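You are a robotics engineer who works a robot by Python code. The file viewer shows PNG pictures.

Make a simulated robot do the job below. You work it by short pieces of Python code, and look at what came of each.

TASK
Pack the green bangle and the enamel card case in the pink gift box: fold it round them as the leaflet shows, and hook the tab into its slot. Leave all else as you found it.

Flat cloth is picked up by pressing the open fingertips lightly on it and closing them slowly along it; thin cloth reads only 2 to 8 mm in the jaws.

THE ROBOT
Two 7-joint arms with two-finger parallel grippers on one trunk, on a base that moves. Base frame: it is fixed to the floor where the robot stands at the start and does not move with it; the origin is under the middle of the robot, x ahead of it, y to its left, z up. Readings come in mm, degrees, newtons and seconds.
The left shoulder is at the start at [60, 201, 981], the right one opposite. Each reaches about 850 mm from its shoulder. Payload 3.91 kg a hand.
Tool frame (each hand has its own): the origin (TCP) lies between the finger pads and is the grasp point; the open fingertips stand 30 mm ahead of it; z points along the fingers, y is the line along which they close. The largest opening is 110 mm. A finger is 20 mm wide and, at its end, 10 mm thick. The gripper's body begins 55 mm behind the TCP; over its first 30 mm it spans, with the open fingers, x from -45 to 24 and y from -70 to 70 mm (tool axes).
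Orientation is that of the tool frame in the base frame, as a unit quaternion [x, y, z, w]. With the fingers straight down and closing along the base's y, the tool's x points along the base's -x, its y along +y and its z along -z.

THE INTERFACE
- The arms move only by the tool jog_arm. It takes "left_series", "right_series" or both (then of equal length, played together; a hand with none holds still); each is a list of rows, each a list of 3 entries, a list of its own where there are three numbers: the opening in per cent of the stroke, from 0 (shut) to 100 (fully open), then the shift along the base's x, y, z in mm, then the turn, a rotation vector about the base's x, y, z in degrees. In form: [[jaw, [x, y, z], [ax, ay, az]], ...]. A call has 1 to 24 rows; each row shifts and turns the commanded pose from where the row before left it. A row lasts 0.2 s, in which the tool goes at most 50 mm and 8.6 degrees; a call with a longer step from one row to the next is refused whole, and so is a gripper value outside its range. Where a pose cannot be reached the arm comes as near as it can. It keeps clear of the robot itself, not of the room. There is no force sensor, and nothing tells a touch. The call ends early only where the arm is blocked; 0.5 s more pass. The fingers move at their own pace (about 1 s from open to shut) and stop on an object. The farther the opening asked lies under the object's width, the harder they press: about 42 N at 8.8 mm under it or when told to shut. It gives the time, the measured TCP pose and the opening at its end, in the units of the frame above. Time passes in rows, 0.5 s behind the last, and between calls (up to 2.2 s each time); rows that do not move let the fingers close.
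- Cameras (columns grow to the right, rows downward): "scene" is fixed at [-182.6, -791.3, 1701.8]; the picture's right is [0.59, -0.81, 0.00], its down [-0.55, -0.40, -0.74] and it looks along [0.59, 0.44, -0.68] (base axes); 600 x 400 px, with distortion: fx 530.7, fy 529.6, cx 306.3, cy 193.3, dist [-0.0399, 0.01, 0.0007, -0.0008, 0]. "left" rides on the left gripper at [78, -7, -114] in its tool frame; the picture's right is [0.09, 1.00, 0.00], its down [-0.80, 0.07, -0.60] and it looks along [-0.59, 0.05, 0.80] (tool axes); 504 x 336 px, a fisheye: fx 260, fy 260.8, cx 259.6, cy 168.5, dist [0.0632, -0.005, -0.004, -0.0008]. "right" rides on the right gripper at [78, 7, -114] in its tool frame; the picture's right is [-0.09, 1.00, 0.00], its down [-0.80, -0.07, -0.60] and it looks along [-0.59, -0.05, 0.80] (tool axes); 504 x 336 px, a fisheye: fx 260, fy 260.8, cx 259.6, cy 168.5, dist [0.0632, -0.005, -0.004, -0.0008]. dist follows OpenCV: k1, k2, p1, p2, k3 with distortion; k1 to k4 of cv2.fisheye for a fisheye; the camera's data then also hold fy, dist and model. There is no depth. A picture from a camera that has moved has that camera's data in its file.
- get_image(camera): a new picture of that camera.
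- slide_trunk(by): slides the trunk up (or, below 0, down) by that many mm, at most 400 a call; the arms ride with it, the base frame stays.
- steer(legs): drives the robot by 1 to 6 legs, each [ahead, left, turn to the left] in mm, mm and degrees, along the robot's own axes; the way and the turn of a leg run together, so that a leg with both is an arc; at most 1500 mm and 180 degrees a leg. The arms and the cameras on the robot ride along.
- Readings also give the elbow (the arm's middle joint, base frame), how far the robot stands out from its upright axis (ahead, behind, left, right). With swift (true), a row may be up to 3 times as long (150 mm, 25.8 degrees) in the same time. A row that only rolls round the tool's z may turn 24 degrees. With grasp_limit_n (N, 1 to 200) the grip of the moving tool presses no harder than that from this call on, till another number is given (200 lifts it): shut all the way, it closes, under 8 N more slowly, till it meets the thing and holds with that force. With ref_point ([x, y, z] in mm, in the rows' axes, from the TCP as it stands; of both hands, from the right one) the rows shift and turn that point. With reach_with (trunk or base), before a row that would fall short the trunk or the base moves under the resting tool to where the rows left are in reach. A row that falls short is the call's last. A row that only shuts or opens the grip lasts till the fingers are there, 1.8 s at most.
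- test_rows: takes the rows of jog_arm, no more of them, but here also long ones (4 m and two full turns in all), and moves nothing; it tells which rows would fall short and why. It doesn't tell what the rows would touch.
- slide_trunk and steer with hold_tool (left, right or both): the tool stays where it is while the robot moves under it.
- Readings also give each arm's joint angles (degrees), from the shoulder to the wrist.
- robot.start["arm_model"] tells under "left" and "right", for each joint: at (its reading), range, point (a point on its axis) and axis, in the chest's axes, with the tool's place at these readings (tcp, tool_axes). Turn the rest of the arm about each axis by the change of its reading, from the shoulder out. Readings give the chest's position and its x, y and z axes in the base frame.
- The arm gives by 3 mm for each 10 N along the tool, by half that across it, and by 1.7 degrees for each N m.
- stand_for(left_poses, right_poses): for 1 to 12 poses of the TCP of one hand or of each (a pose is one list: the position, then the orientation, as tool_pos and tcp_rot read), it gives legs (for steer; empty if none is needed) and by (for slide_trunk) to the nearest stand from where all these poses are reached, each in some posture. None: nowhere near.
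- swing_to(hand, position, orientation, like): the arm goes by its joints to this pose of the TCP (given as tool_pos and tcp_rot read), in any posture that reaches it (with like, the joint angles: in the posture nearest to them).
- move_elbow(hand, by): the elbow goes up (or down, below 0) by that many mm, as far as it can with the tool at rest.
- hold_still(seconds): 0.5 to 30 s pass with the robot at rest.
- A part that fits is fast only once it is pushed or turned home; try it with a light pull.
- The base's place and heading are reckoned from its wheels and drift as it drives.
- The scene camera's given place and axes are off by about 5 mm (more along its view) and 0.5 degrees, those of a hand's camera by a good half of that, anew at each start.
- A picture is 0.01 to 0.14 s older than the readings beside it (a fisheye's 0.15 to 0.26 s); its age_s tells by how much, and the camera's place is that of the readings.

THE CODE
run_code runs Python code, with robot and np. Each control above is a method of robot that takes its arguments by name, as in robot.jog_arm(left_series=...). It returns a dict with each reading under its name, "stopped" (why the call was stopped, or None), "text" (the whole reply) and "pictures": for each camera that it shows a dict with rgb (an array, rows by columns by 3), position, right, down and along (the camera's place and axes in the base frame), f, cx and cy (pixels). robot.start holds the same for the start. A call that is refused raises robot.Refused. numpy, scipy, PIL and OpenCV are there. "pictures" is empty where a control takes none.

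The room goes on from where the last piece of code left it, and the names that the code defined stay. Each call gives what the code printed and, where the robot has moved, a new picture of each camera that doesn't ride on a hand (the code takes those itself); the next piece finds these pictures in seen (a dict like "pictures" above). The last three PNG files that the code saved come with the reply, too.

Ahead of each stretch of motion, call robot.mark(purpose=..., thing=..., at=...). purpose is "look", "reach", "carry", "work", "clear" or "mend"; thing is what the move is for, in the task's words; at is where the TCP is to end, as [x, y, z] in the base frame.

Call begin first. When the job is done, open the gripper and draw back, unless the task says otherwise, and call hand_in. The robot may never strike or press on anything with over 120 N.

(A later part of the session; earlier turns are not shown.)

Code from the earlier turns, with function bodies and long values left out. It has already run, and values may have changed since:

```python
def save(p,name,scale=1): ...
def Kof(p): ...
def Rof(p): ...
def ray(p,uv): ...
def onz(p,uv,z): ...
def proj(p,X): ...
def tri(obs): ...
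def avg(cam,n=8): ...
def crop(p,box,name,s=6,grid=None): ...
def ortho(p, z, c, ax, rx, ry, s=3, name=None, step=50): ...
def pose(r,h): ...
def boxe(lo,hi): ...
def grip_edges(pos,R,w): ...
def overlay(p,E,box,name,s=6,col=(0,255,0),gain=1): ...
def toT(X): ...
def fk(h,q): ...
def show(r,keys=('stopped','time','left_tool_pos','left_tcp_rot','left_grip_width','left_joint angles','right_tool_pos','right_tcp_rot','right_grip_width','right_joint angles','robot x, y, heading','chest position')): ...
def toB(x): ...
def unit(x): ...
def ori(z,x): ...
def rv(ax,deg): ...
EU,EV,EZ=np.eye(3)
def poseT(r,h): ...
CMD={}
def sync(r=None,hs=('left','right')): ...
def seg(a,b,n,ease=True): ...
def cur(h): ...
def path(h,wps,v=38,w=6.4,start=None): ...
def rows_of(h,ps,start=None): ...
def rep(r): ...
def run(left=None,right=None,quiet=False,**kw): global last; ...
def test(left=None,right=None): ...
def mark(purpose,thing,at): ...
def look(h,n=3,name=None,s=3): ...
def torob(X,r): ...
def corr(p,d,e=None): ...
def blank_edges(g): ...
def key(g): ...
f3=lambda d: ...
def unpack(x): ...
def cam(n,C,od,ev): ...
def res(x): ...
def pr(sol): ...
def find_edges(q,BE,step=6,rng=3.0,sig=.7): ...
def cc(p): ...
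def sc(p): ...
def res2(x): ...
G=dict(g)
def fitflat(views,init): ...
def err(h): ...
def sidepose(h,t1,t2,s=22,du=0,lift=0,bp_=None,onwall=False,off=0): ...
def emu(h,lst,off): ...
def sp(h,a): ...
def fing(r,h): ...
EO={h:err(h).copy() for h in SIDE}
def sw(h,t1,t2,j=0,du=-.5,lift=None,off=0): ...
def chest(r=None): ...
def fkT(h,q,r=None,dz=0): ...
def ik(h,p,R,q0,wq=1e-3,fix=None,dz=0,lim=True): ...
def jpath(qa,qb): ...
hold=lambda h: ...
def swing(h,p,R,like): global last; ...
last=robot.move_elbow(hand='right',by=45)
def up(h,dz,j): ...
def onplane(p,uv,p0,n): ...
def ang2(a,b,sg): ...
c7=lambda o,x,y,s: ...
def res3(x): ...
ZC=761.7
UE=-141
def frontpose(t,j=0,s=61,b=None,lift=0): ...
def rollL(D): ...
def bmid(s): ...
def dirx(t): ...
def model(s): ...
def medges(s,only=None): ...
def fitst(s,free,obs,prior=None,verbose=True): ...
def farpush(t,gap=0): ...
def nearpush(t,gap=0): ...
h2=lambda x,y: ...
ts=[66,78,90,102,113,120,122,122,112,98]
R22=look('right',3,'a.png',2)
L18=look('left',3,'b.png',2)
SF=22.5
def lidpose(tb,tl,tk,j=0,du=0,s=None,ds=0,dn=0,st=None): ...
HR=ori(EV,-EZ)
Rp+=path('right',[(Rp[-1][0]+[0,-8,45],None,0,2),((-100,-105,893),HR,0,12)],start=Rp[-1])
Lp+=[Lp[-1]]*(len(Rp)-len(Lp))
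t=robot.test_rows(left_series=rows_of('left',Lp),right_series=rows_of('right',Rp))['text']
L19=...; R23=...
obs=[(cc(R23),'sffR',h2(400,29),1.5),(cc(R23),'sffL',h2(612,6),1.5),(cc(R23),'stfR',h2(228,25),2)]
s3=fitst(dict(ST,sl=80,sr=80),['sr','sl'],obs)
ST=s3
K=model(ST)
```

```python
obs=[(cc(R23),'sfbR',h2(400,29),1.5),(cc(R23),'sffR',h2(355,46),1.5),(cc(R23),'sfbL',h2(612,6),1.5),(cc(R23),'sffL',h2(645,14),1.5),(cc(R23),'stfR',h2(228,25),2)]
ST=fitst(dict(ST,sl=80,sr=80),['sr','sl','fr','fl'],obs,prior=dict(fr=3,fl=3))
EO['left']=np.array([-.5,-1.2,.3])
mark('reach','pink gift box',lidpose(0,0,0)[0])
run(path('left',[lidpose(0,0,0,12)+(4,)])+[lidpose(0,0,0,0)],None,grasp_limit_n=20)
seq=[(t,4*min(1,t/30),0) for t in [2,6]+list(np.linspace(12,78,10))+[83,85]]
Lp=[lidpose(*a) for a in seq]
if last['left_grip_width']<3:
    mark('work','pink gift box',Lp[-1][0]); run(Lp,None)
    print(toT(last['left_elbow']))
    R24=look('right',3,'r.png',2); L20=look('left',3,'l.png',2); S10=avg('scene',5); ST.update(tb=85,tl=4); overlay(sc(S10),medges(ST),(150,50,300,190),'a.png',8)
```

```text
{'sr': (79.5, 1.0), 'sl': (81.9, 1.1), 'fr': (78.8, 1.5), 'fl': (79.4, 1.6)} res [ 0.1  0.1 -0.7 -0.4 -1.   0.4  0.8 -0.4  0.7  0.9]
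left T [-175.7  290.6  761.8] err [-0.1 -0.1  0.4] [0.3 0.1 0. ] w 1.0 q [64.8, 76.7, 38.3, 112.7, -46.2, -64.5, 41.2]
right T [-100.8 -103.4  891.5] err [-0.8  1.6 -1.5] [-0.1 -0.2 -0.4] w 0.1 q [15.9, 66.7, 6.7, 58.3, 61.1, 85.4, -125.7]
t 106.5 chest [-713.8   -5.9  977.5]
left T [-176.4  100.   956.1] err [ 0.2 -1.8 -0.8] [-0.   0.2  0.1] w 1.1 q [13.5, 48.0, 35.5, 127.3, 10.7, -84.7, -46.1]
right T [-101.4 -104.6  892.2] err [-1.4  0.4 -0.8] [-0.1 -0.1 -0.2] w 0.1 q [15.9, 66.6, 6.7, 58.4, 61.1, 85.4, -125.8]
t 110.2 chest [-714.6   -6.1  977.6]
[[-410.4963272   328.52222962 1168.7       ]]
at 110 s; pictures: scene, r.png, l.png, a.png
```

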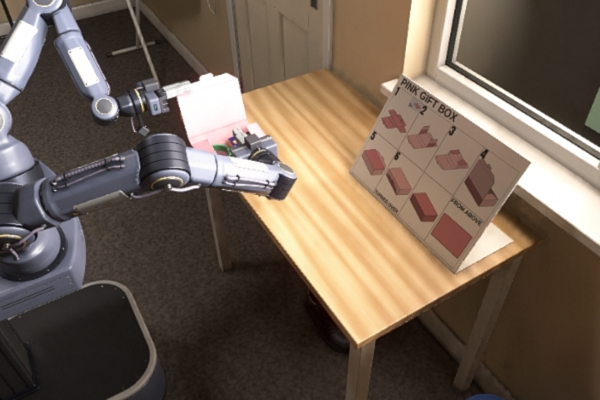

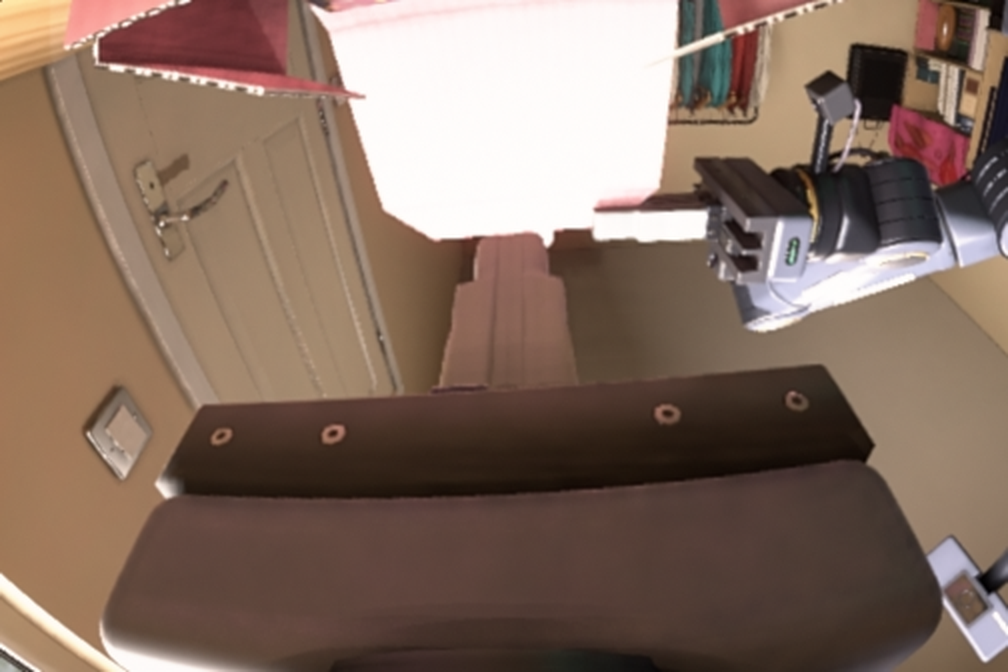

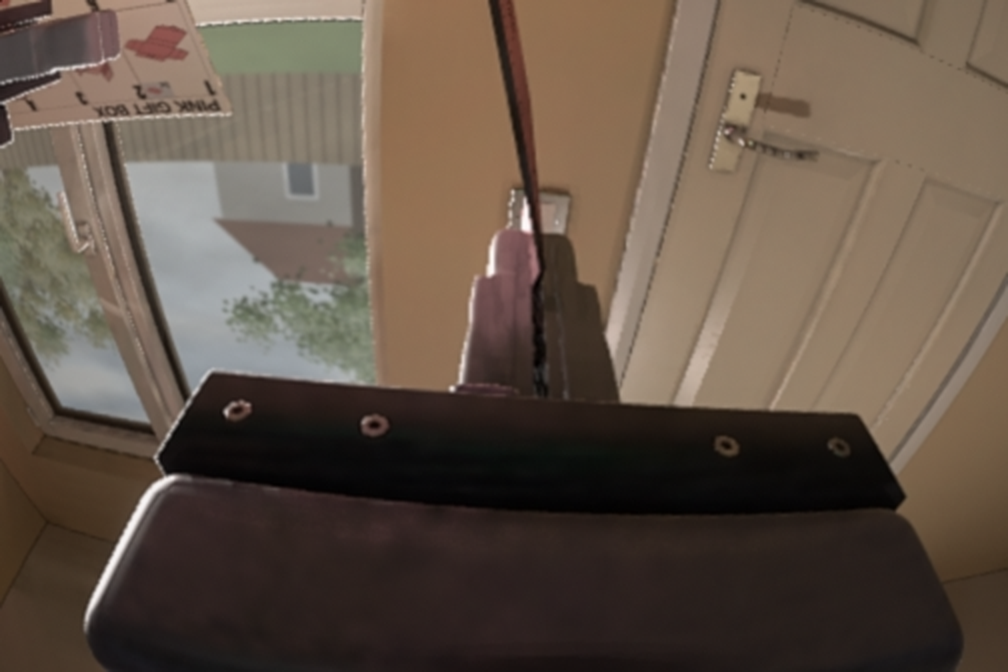

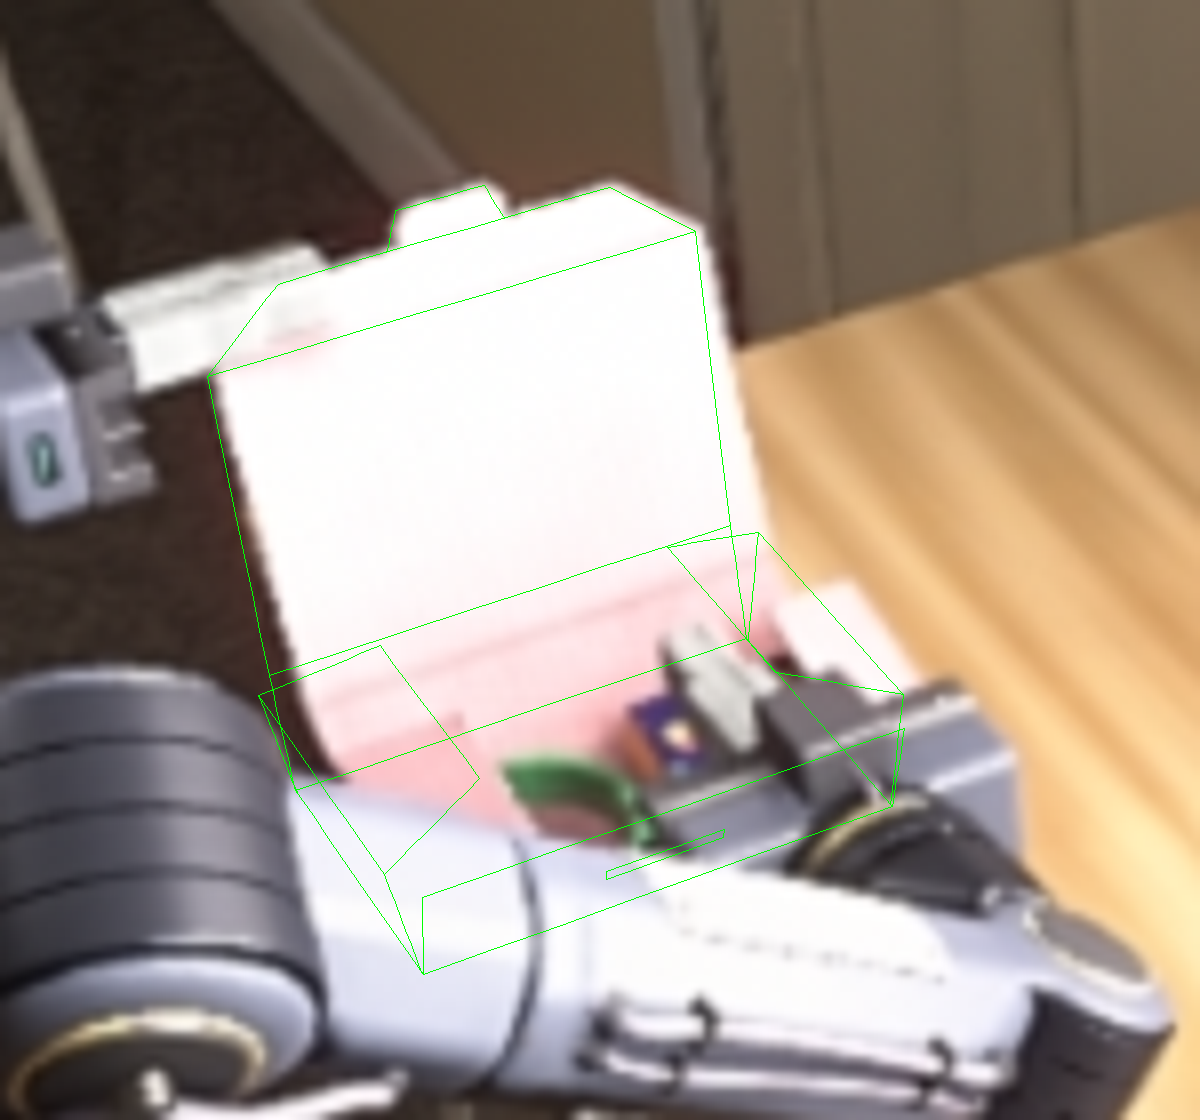

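```python
q=sc(S10); o=(150,50)
obs=[(cc(R24),n,h2(*p),1.2) for n,p in dict(stfR=(98,63),sffR=(262,92),sfbR=(363,96),ftR=(67,46),kR=(326,28),lR=(384,210),tR=(428,238),lL=(660,192),sfbL=(648,64)).items()]
obs+=[(q,n,c7(o,*p,8),1) for n,p in dict(lL=(218,375),lR=(702,228),kL=(317,712),stbR=(848,581),sfbR=(778,602),sfbL=(460,718)).items()]
s4=fitst(dict(ST,v0=-10,tb=60,tl=10,tk=15),['u0','v0','yaw','z','pitch','tb','tl','tk','sr','sl','tf'],obs,prior=dict(u0=20,v0=40,z=10,pitch=10,sr=3,sl=3,tf=3))
overlay(cc(R24),medges(s4)+fing(last,'left'),(0,0,504,200),'b.png',3); overlay(sc(S10),medges(s4),(150,50,300,190),'a.png',8)
K=model(s4); print({k:K[k].round(1) for k in ('bfL','bbL','kL','lL','tL')})
```

```text
{'u0': (-101.3, 0.9), 'v0': (-34.5, 1.1), 'yaw': (89.1, 0.4), 'z': (774.1, 0.5), 'pitch': (11.2, 0.5), 'tb': (27.6, 2.4), 'tl': (36.8, 2.9), 'tk': (4.9, 7.6), 'sr': (77.6, 0.6), 'sl': (78.8, 1.0), 'tf': (67.8, 1.2)} res [-1.2  0.1  0.2 -0.2 -0.3 -1.   0.2  0.2  1.   0.4 -0.7  0.6  2.4  0.5 -0.3 -1.4 -0.8  0.4  0.   0.   1.   0.4 -1.3 -0.6  0.9  0.1 -1.3  0.5 -0.8 -0.8]
{'bfL': array([-193.3,  -93. ,  762.2]), 'bbL': array([-191.5,   26.8,  786. ]), 'kL': array([-190.9,   65.1,  816.8]), 'lL': array([-190.5,   95.8,  937. ]), 'tL': array([-160.2,   99.7,  963. ])}
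at 110 s; pictures: b.png, a.png
```

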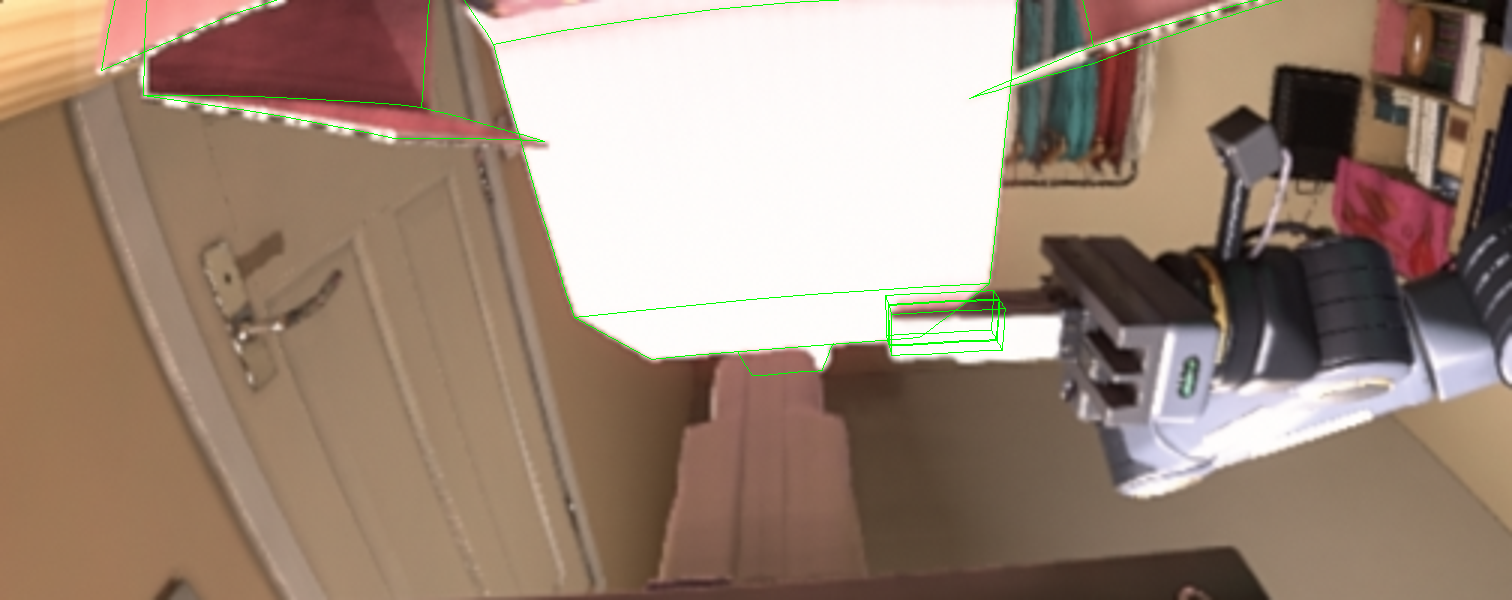

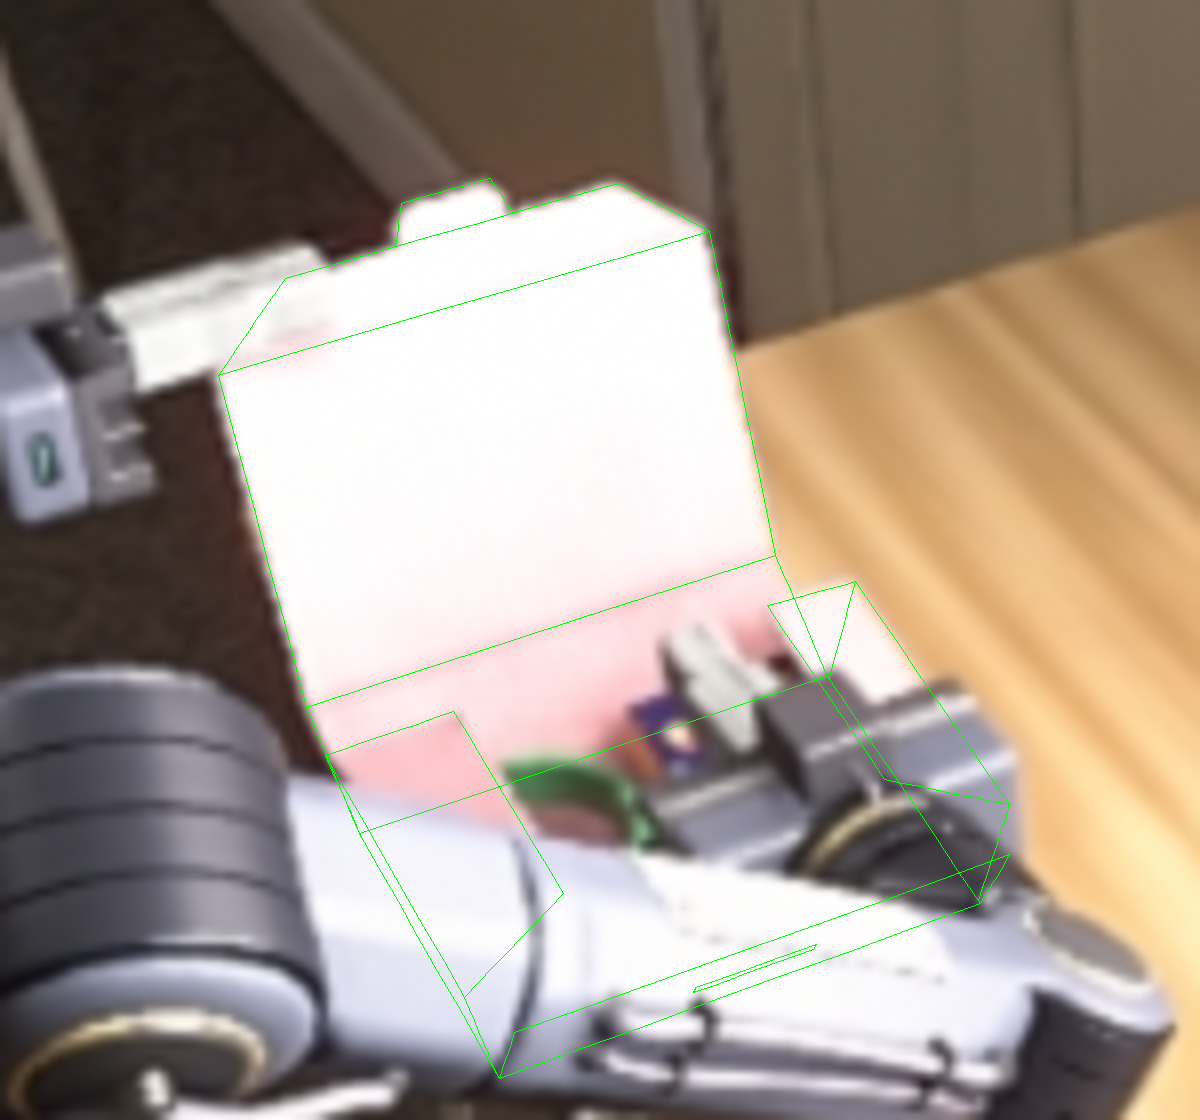

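```python
ST=s4
pL,RL=CMD['left']; D0=89.; RY=rv(EZ,89.7)
TC=pL-RY@(SF*dirx(D0)+75*EV)   # tuck crease centre, in the left arm's commanded terms
def flappose(tc,D,j=0,du=0,ds=0,dn=0): return (np.array(tc)+RY@((SF+ds)*dirx(D)+dn*dirx(D+90)+(75-du)*EV),RY@ori(-EV,-dirx(D)),j)
print(TC)
Ds=[92,98]+list(np.linspace(106,198,13))+[203,205]
Lp=[flappose(TC,D) for D in Ds]
Rp=path('right',[((-101,-12,962),HR,0,8)]); Rp=[cur('right')]*(len(Lp)-len(Rp))+Rp
t=robot.test_rows(left_series=rows_of('left',Lp),right_series=rows_of('right',Rp))['text']; print(t)
if 'every row' in t:
    mark('work','pink gift box',Lp[-1][0]); run(Lp,Rp)
    print(toT(last['left_elbow']))
    R25=look('right',3,'r.png',2); L21=look('left',3,'l.png',2); S11=avg('scene',5); overlay(sc(S11),medges(dict(ST,tk=129)),(150,50,300,190),'a.png',8)
```

```text
[-101.57250753  101.04979781  934.39942893]
every row is in reach
left T [-176.1   79.7  924.3] err [ 0.5 -1.3 -0.6] [-0.   0.3 -0.3] w 1.1 q [-18.5, 48.4, -0.3, 125.2, 17.9, -83.5, -136.8]
right T [-102.3  -12.8  961.2] err [-1.3 -0.8 -0.8] [-0.1 -0.1 -0.4] w 0.1 q [6.0, 60.5, 9.0, 64.3, 65.7, 75.5, -121.8]
t 114.0 chest [-712.8   -7.   975.6]
[[-419.81835048  196.15746889 1213.4       ]]
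at 114 s; pictures: scene, r.png, l.png, a.png
```

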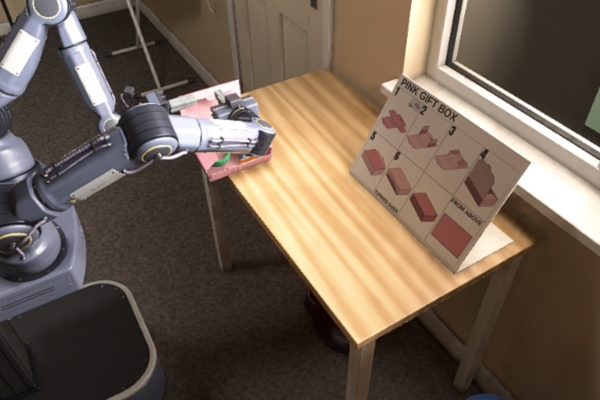

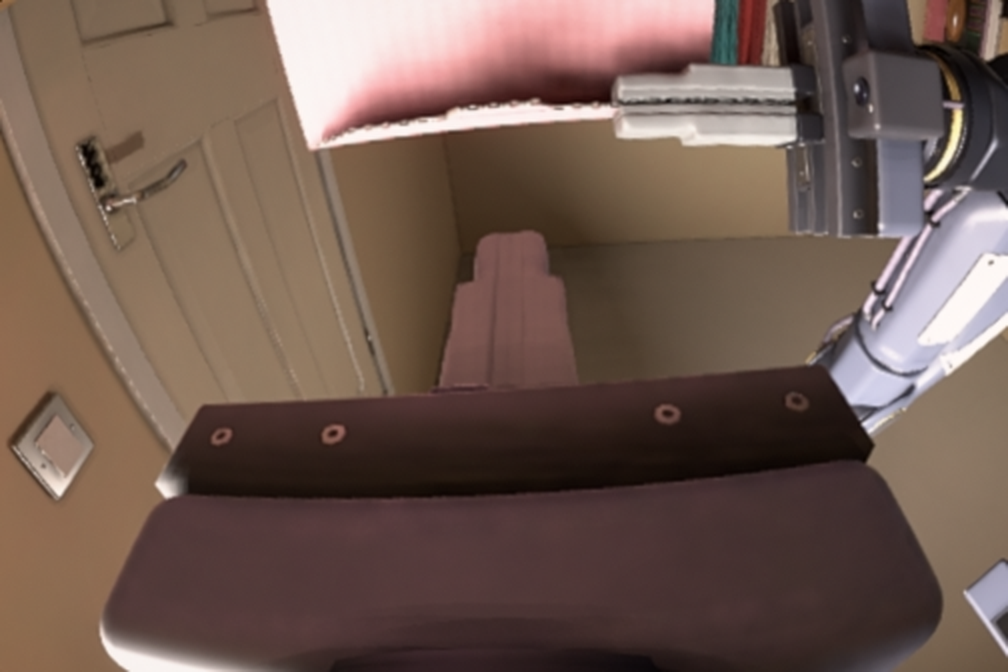

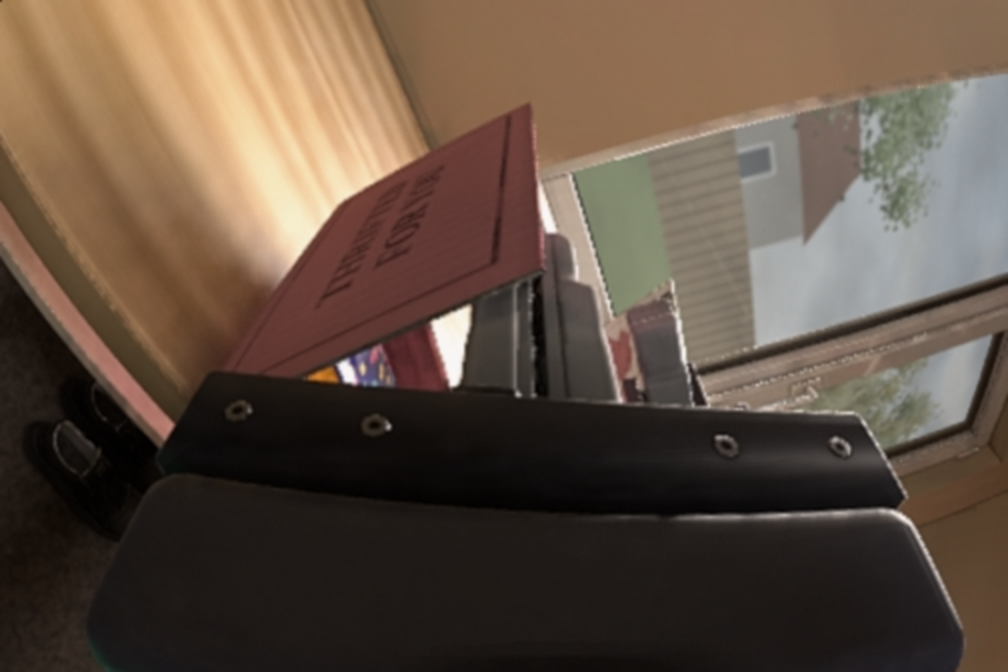

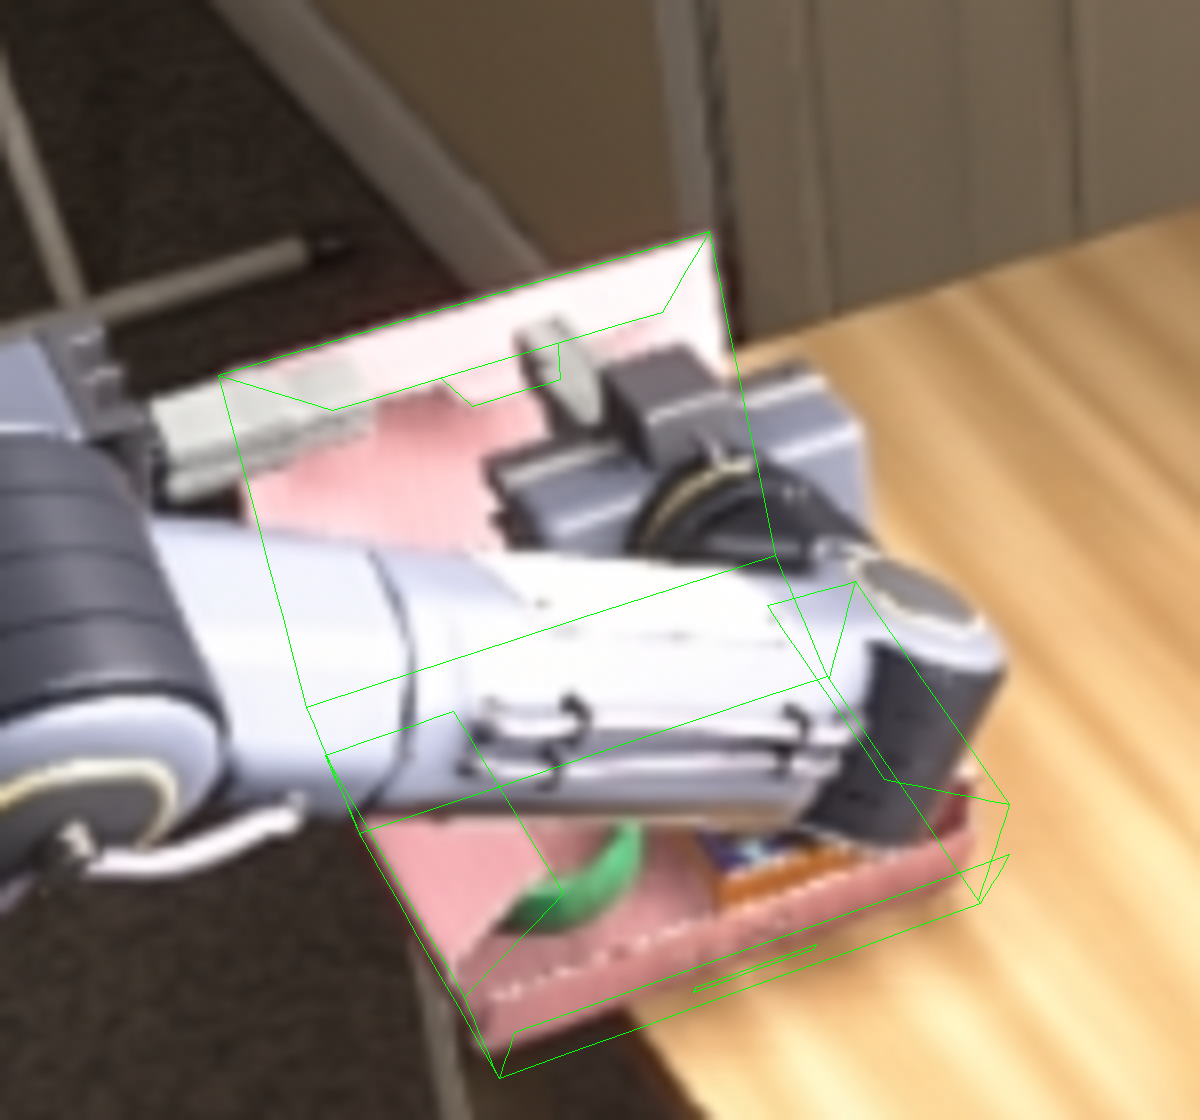

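```python
q=sc(S11); o=(150,50)
obs=[(cc(L21),n,h2(*p),1.) for n,p in dict(lR=(529,102),lL=(544,271),kR=(337,206)).items()]
obs+=[(q,n,c7(o,*p,8),.8) for n,p in dict(bfL=(484,1052),bfR=(950,885),ftL=(497,1000),ftR=(975,830),stfR=(973,775)).items()]
s5=fitst(dict(ST,v0=-20,tk=125),['u0','v0','yaw','z','pitch','tb','tl'],obs,prior=dict(u0=20,v0=40,z=10,pitch=10))
print('lid dir',s5['pitch']+s5['tb']+s5['tl']); s5['tk']=205-(s5['pitch']+s5['tb']+s5['tl']); print(s5['tk'])
K=model(s5); print({k:K[k].round(1) for k in ('bfL','bbL','kL','lL','lR','tL','ttL')})
overlay(cc(L21),medges(s5)+fing(last,'left'),(90,30,370,220),'b.png',5)
overlay(cc(R25),medges(s5)+fing(last,'left')+fing(last,'right'),(120,0,420,150),'c.png',5)
overlay(cc(R25),[],(190,30,330,130),'a.png',10,gain=.6)
```

```text
{'u0': (-101.6, 1.9), 'v0': (-12.5, 4.8), 'yaw': (89.5, 0.3), 'z': (768.8, 5.3), 'pitch': (10.1, 1.0), 'tb': (32.5, 10.0), 'tl': (40.4, 9.2)} res [ 0.6 -0.6 -1.   0.7  2.  -1.3 -1.3  0.1  0.2 -1.  -1.1  0.6  0.6 -0.4  0.8  0.6]
lid dir 82.99681681769411
122.00318318230589
{'bfL': array([-193.3,  -71.8,  758.1]), 'bbL': array([-192.2,   48.4,  779.5]), 'kL': array([-191.9,   84.7,  812.8]), 'lL': array([-191.8,   99.8,  935.9]), 'lR': array([ -9.5,  98.1, 935.9]), 'tL': array([-161.8,   75.6,  924.7]), 'ttL': array([-117.1,   62.3,  918.7])}
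at 114 s; pictures: b.png, c.png, a.png
```

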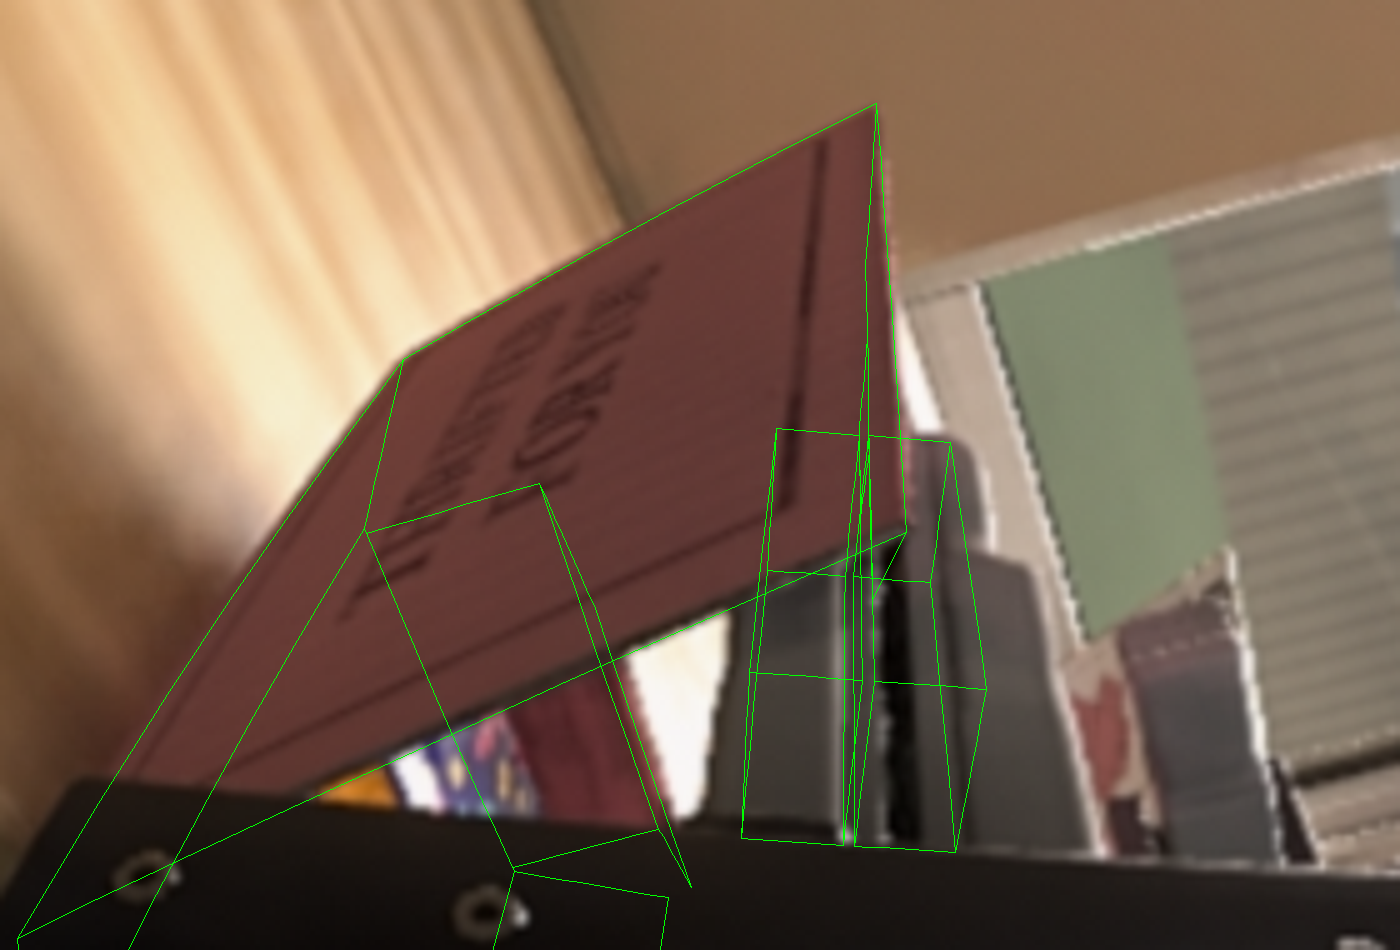

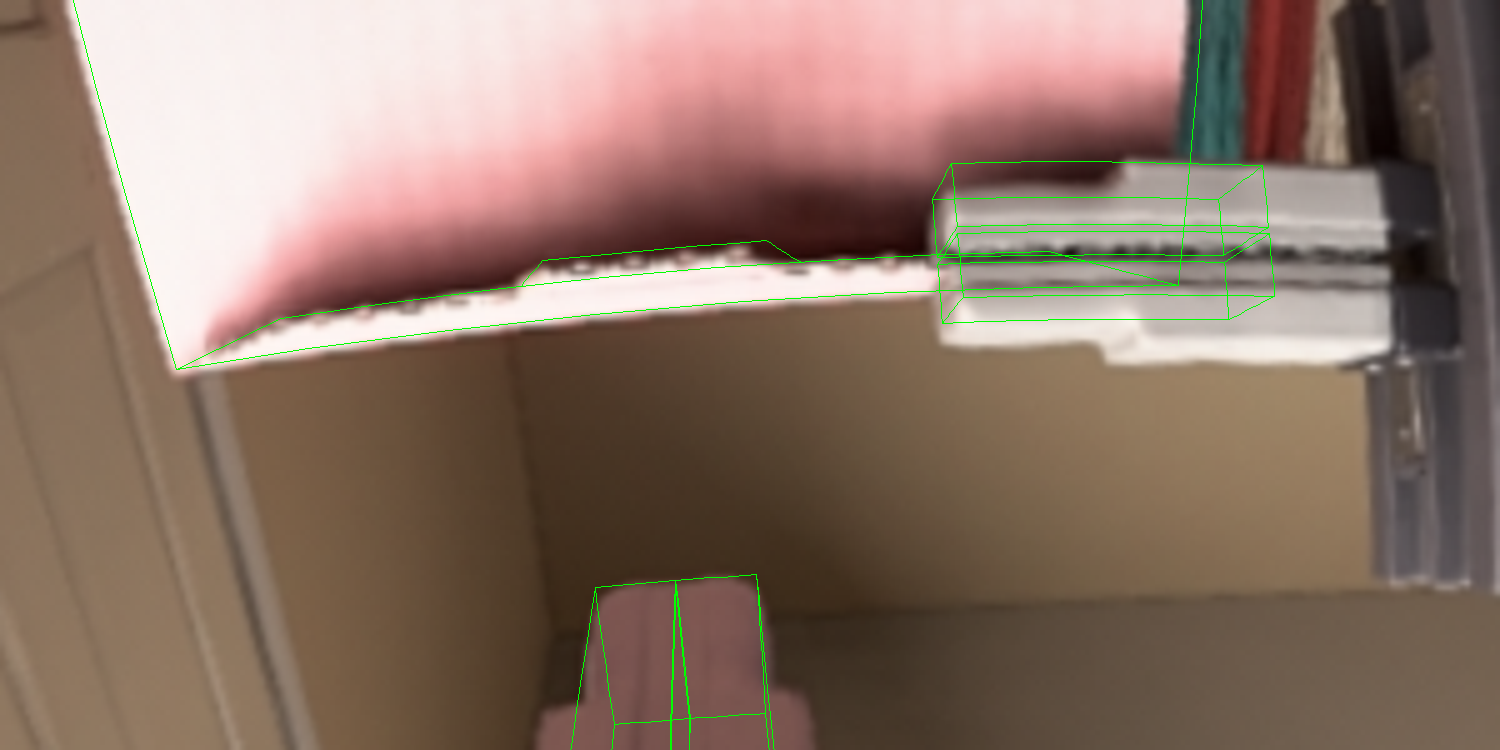

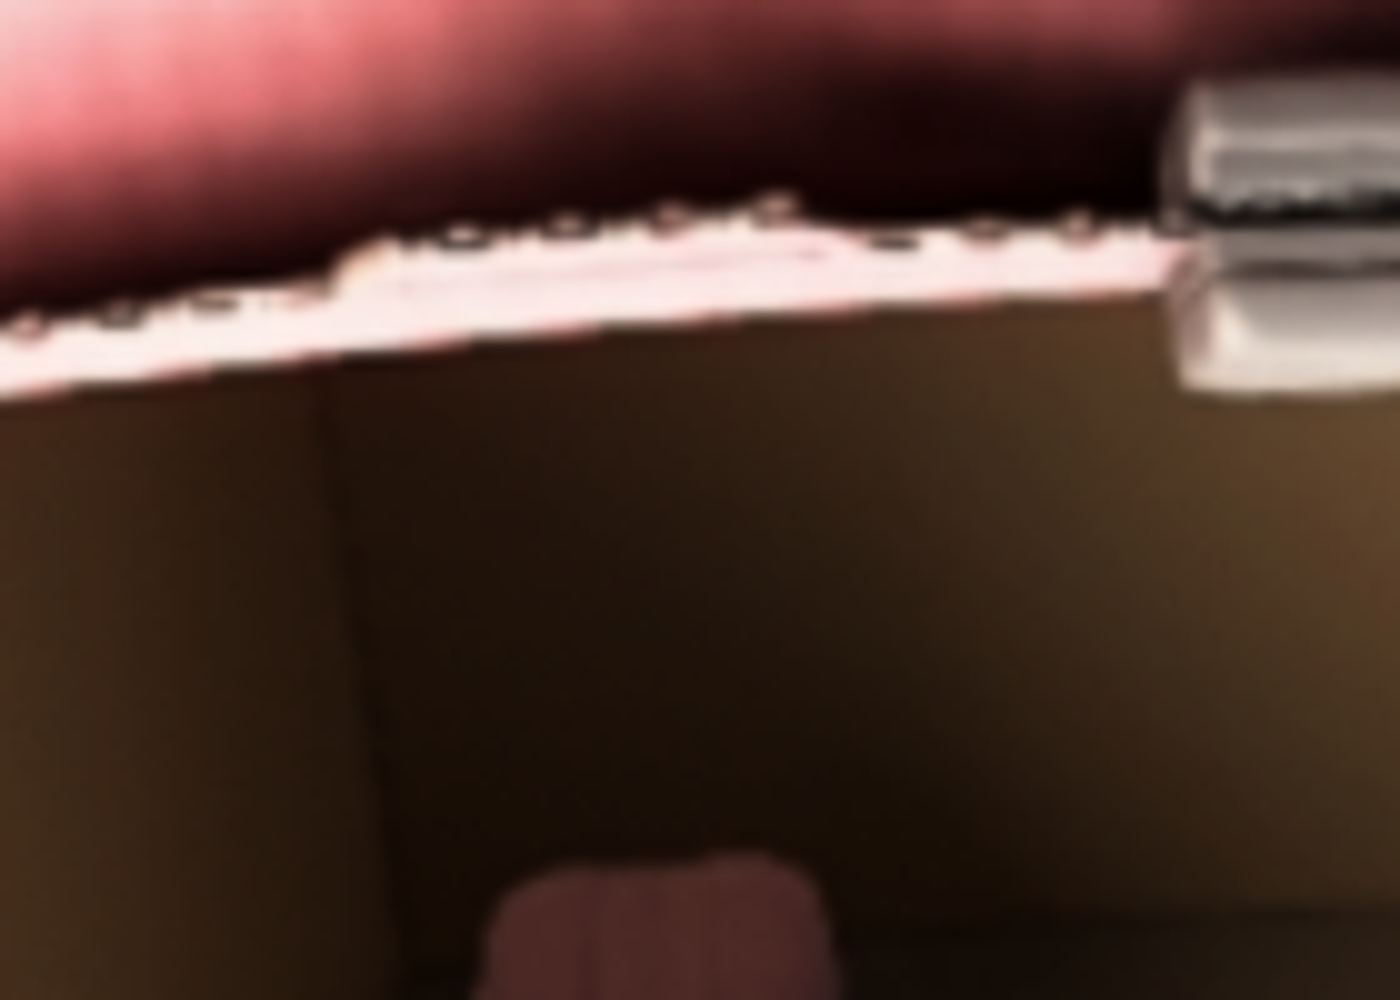

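```python
ST=s5
DT=211.
tcR=np.array([-101.0,98.6,936.3])          # tuck crease as the right camera has it
XT=tcR+RY@(G['lt']*dirx(DT))                # tab crease
EO['right']=np.array([-1.3,-.3,-.6])
def tabpose(x,z): return (XT+[0,x-30,z+10]-EO['right'],HR,0)   # x,z: lower front edge of the fingertips from the tab crease
mark('work','tab',tabpose(-8,6)[0])
Rp=path('right',[tabpose(-9,7)+(4,)])
run([flappose(TC,208),flappose(TC,211)],Rp,grasp_limit_n=35)
R26=look('right',4,'r.png',2); L22=look('left',3,'l.png',2)
obs=[(cc(L22),'lR',h2(529,102),1)]
E=[(toB(XT+[-60,0,0]),toB(XT+[60,0,0])),(toB(XT+RY@(14.3*dirx(DT))+[-16,0,0]),toB(XT+RY@(14.3*dirx(DT))+[16,0,0])),(toB(tcR+[-91,0,0]),toB(tcR+[91,0,0]))]
overlay(cc(R26),E+fing(last,'right'),(130,60,400,170),'c.png',6,gain=.8)
```

```text
left T [-174.5   80.3  922.6] err [ 2.1 -1.9 -0.2] [-0.1  0.2  0. ] w 1.0 q [-20.1, 48.8, -2.2, 125.2, 18.5, -83.6, -141.1]
right T [-101.3   39.2  939.4] err [-1.5  2.  -0.9] [-0.  -0.2 -0.2] w 0.1 q [2.6, 65.2, 10.7, 62.8, 66.7, 70.7, -123.7]
t 115.2 chest [-712.8   -6.9  975.6]
at 115 s; pictures: scene, r.png, l.png, c.png
```

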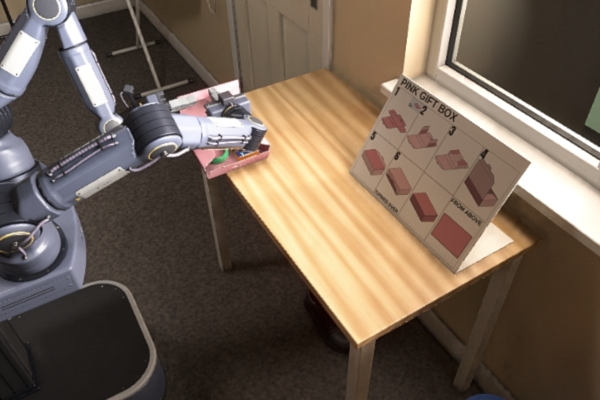

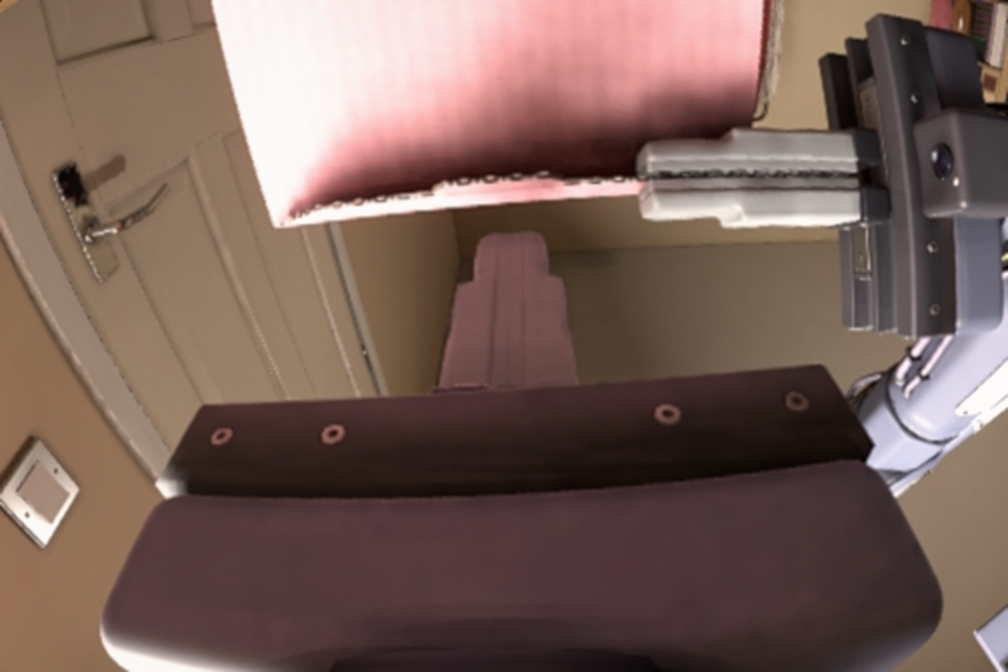

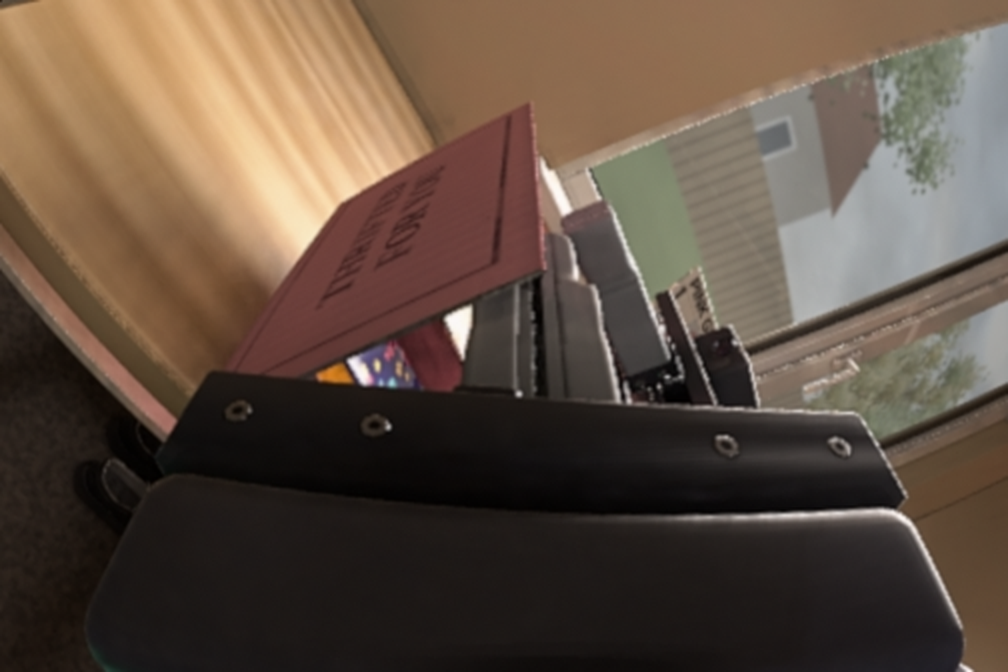

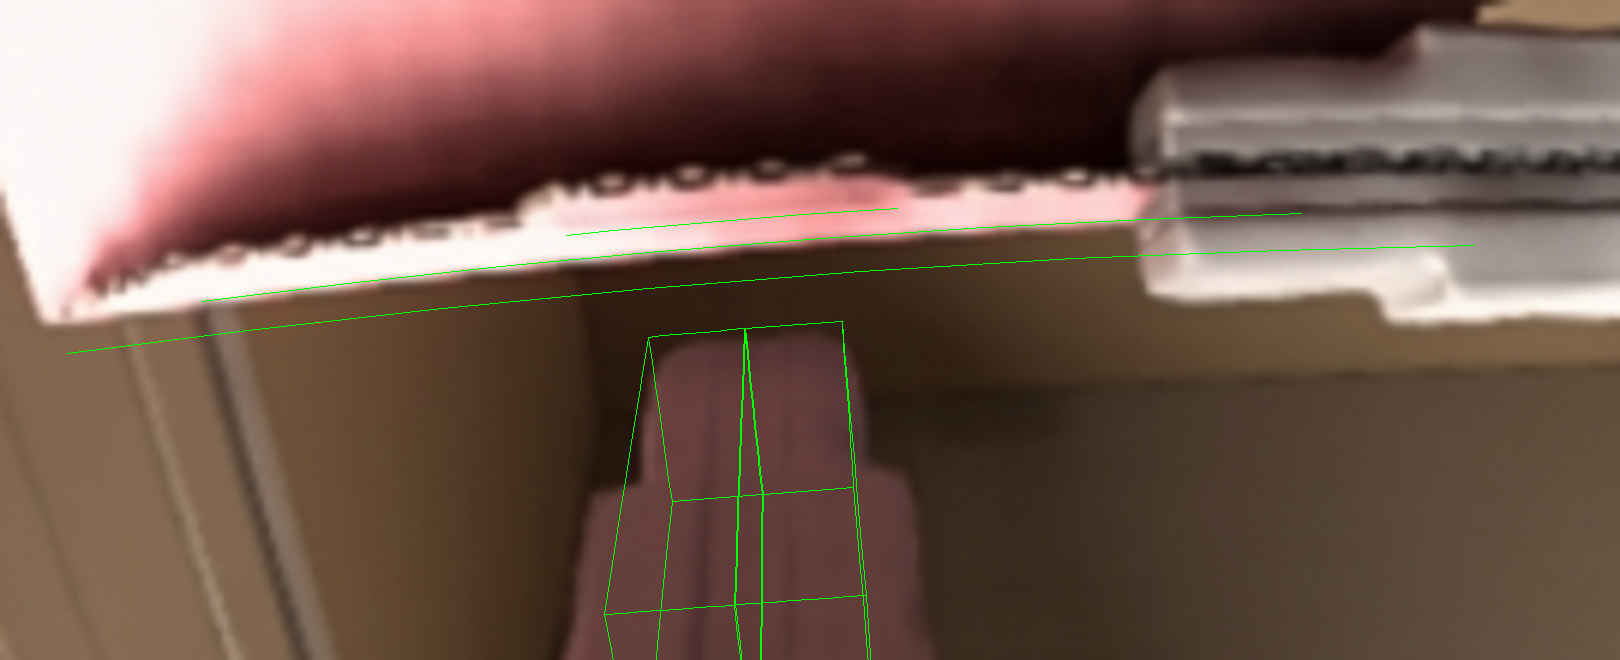

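```python
def flapK(r,s=21.7,y=75.):
    p,R=poseT(r,'left'); f=lambda a,yy:p+R@np.array([s-a,0,y-yy])
    return dict(lL=f(0,91.1),lR=f(0,-91.1),tL=f(26.4,60.9),tR=f(26.4,-60.9),tbL=f(26.4,21.7),tbR=f(26.4,-21.7),ttL=f(40.7,16.2),ttR=f(40.7,-16.2),tb=f(26.4,0),l=f(0,0))
def flapE(r,**k):
    K=flapK(r,**k); return [(toB(K[a]),toB(K[b])) for a,b in (('lL','lR'),('lL','tL'),('lR','tR'),('tL','tR'),('tbL','ttL'),('tbR','ttR'),('ttL','ttR'))]
overlay(cc(R26),flapE(last)+fing(last,'left')+fing(last,'right'),(130,50,440,170),'a.png',5,gain=.8)
overlay(cc(L22),flapE(last)+fing(last,'left')+fing(last,'right'),(240,40,360,200),'b.png',7,gain=1.3)
overlay(cc(L22),[],(240,40,360,200),'c.png',7,gain=1.3)
print(flapK(last)['tb'],XT,flapK(last)['l'])
```

```text
[-99.57440432  75.87439834 919.91758685] [-101.11842899   75.98193601  922.70950977] [-99.41256167  98.5344089  933.46224367]
at 115 s; pictures: a.png, b.png, c.png
```

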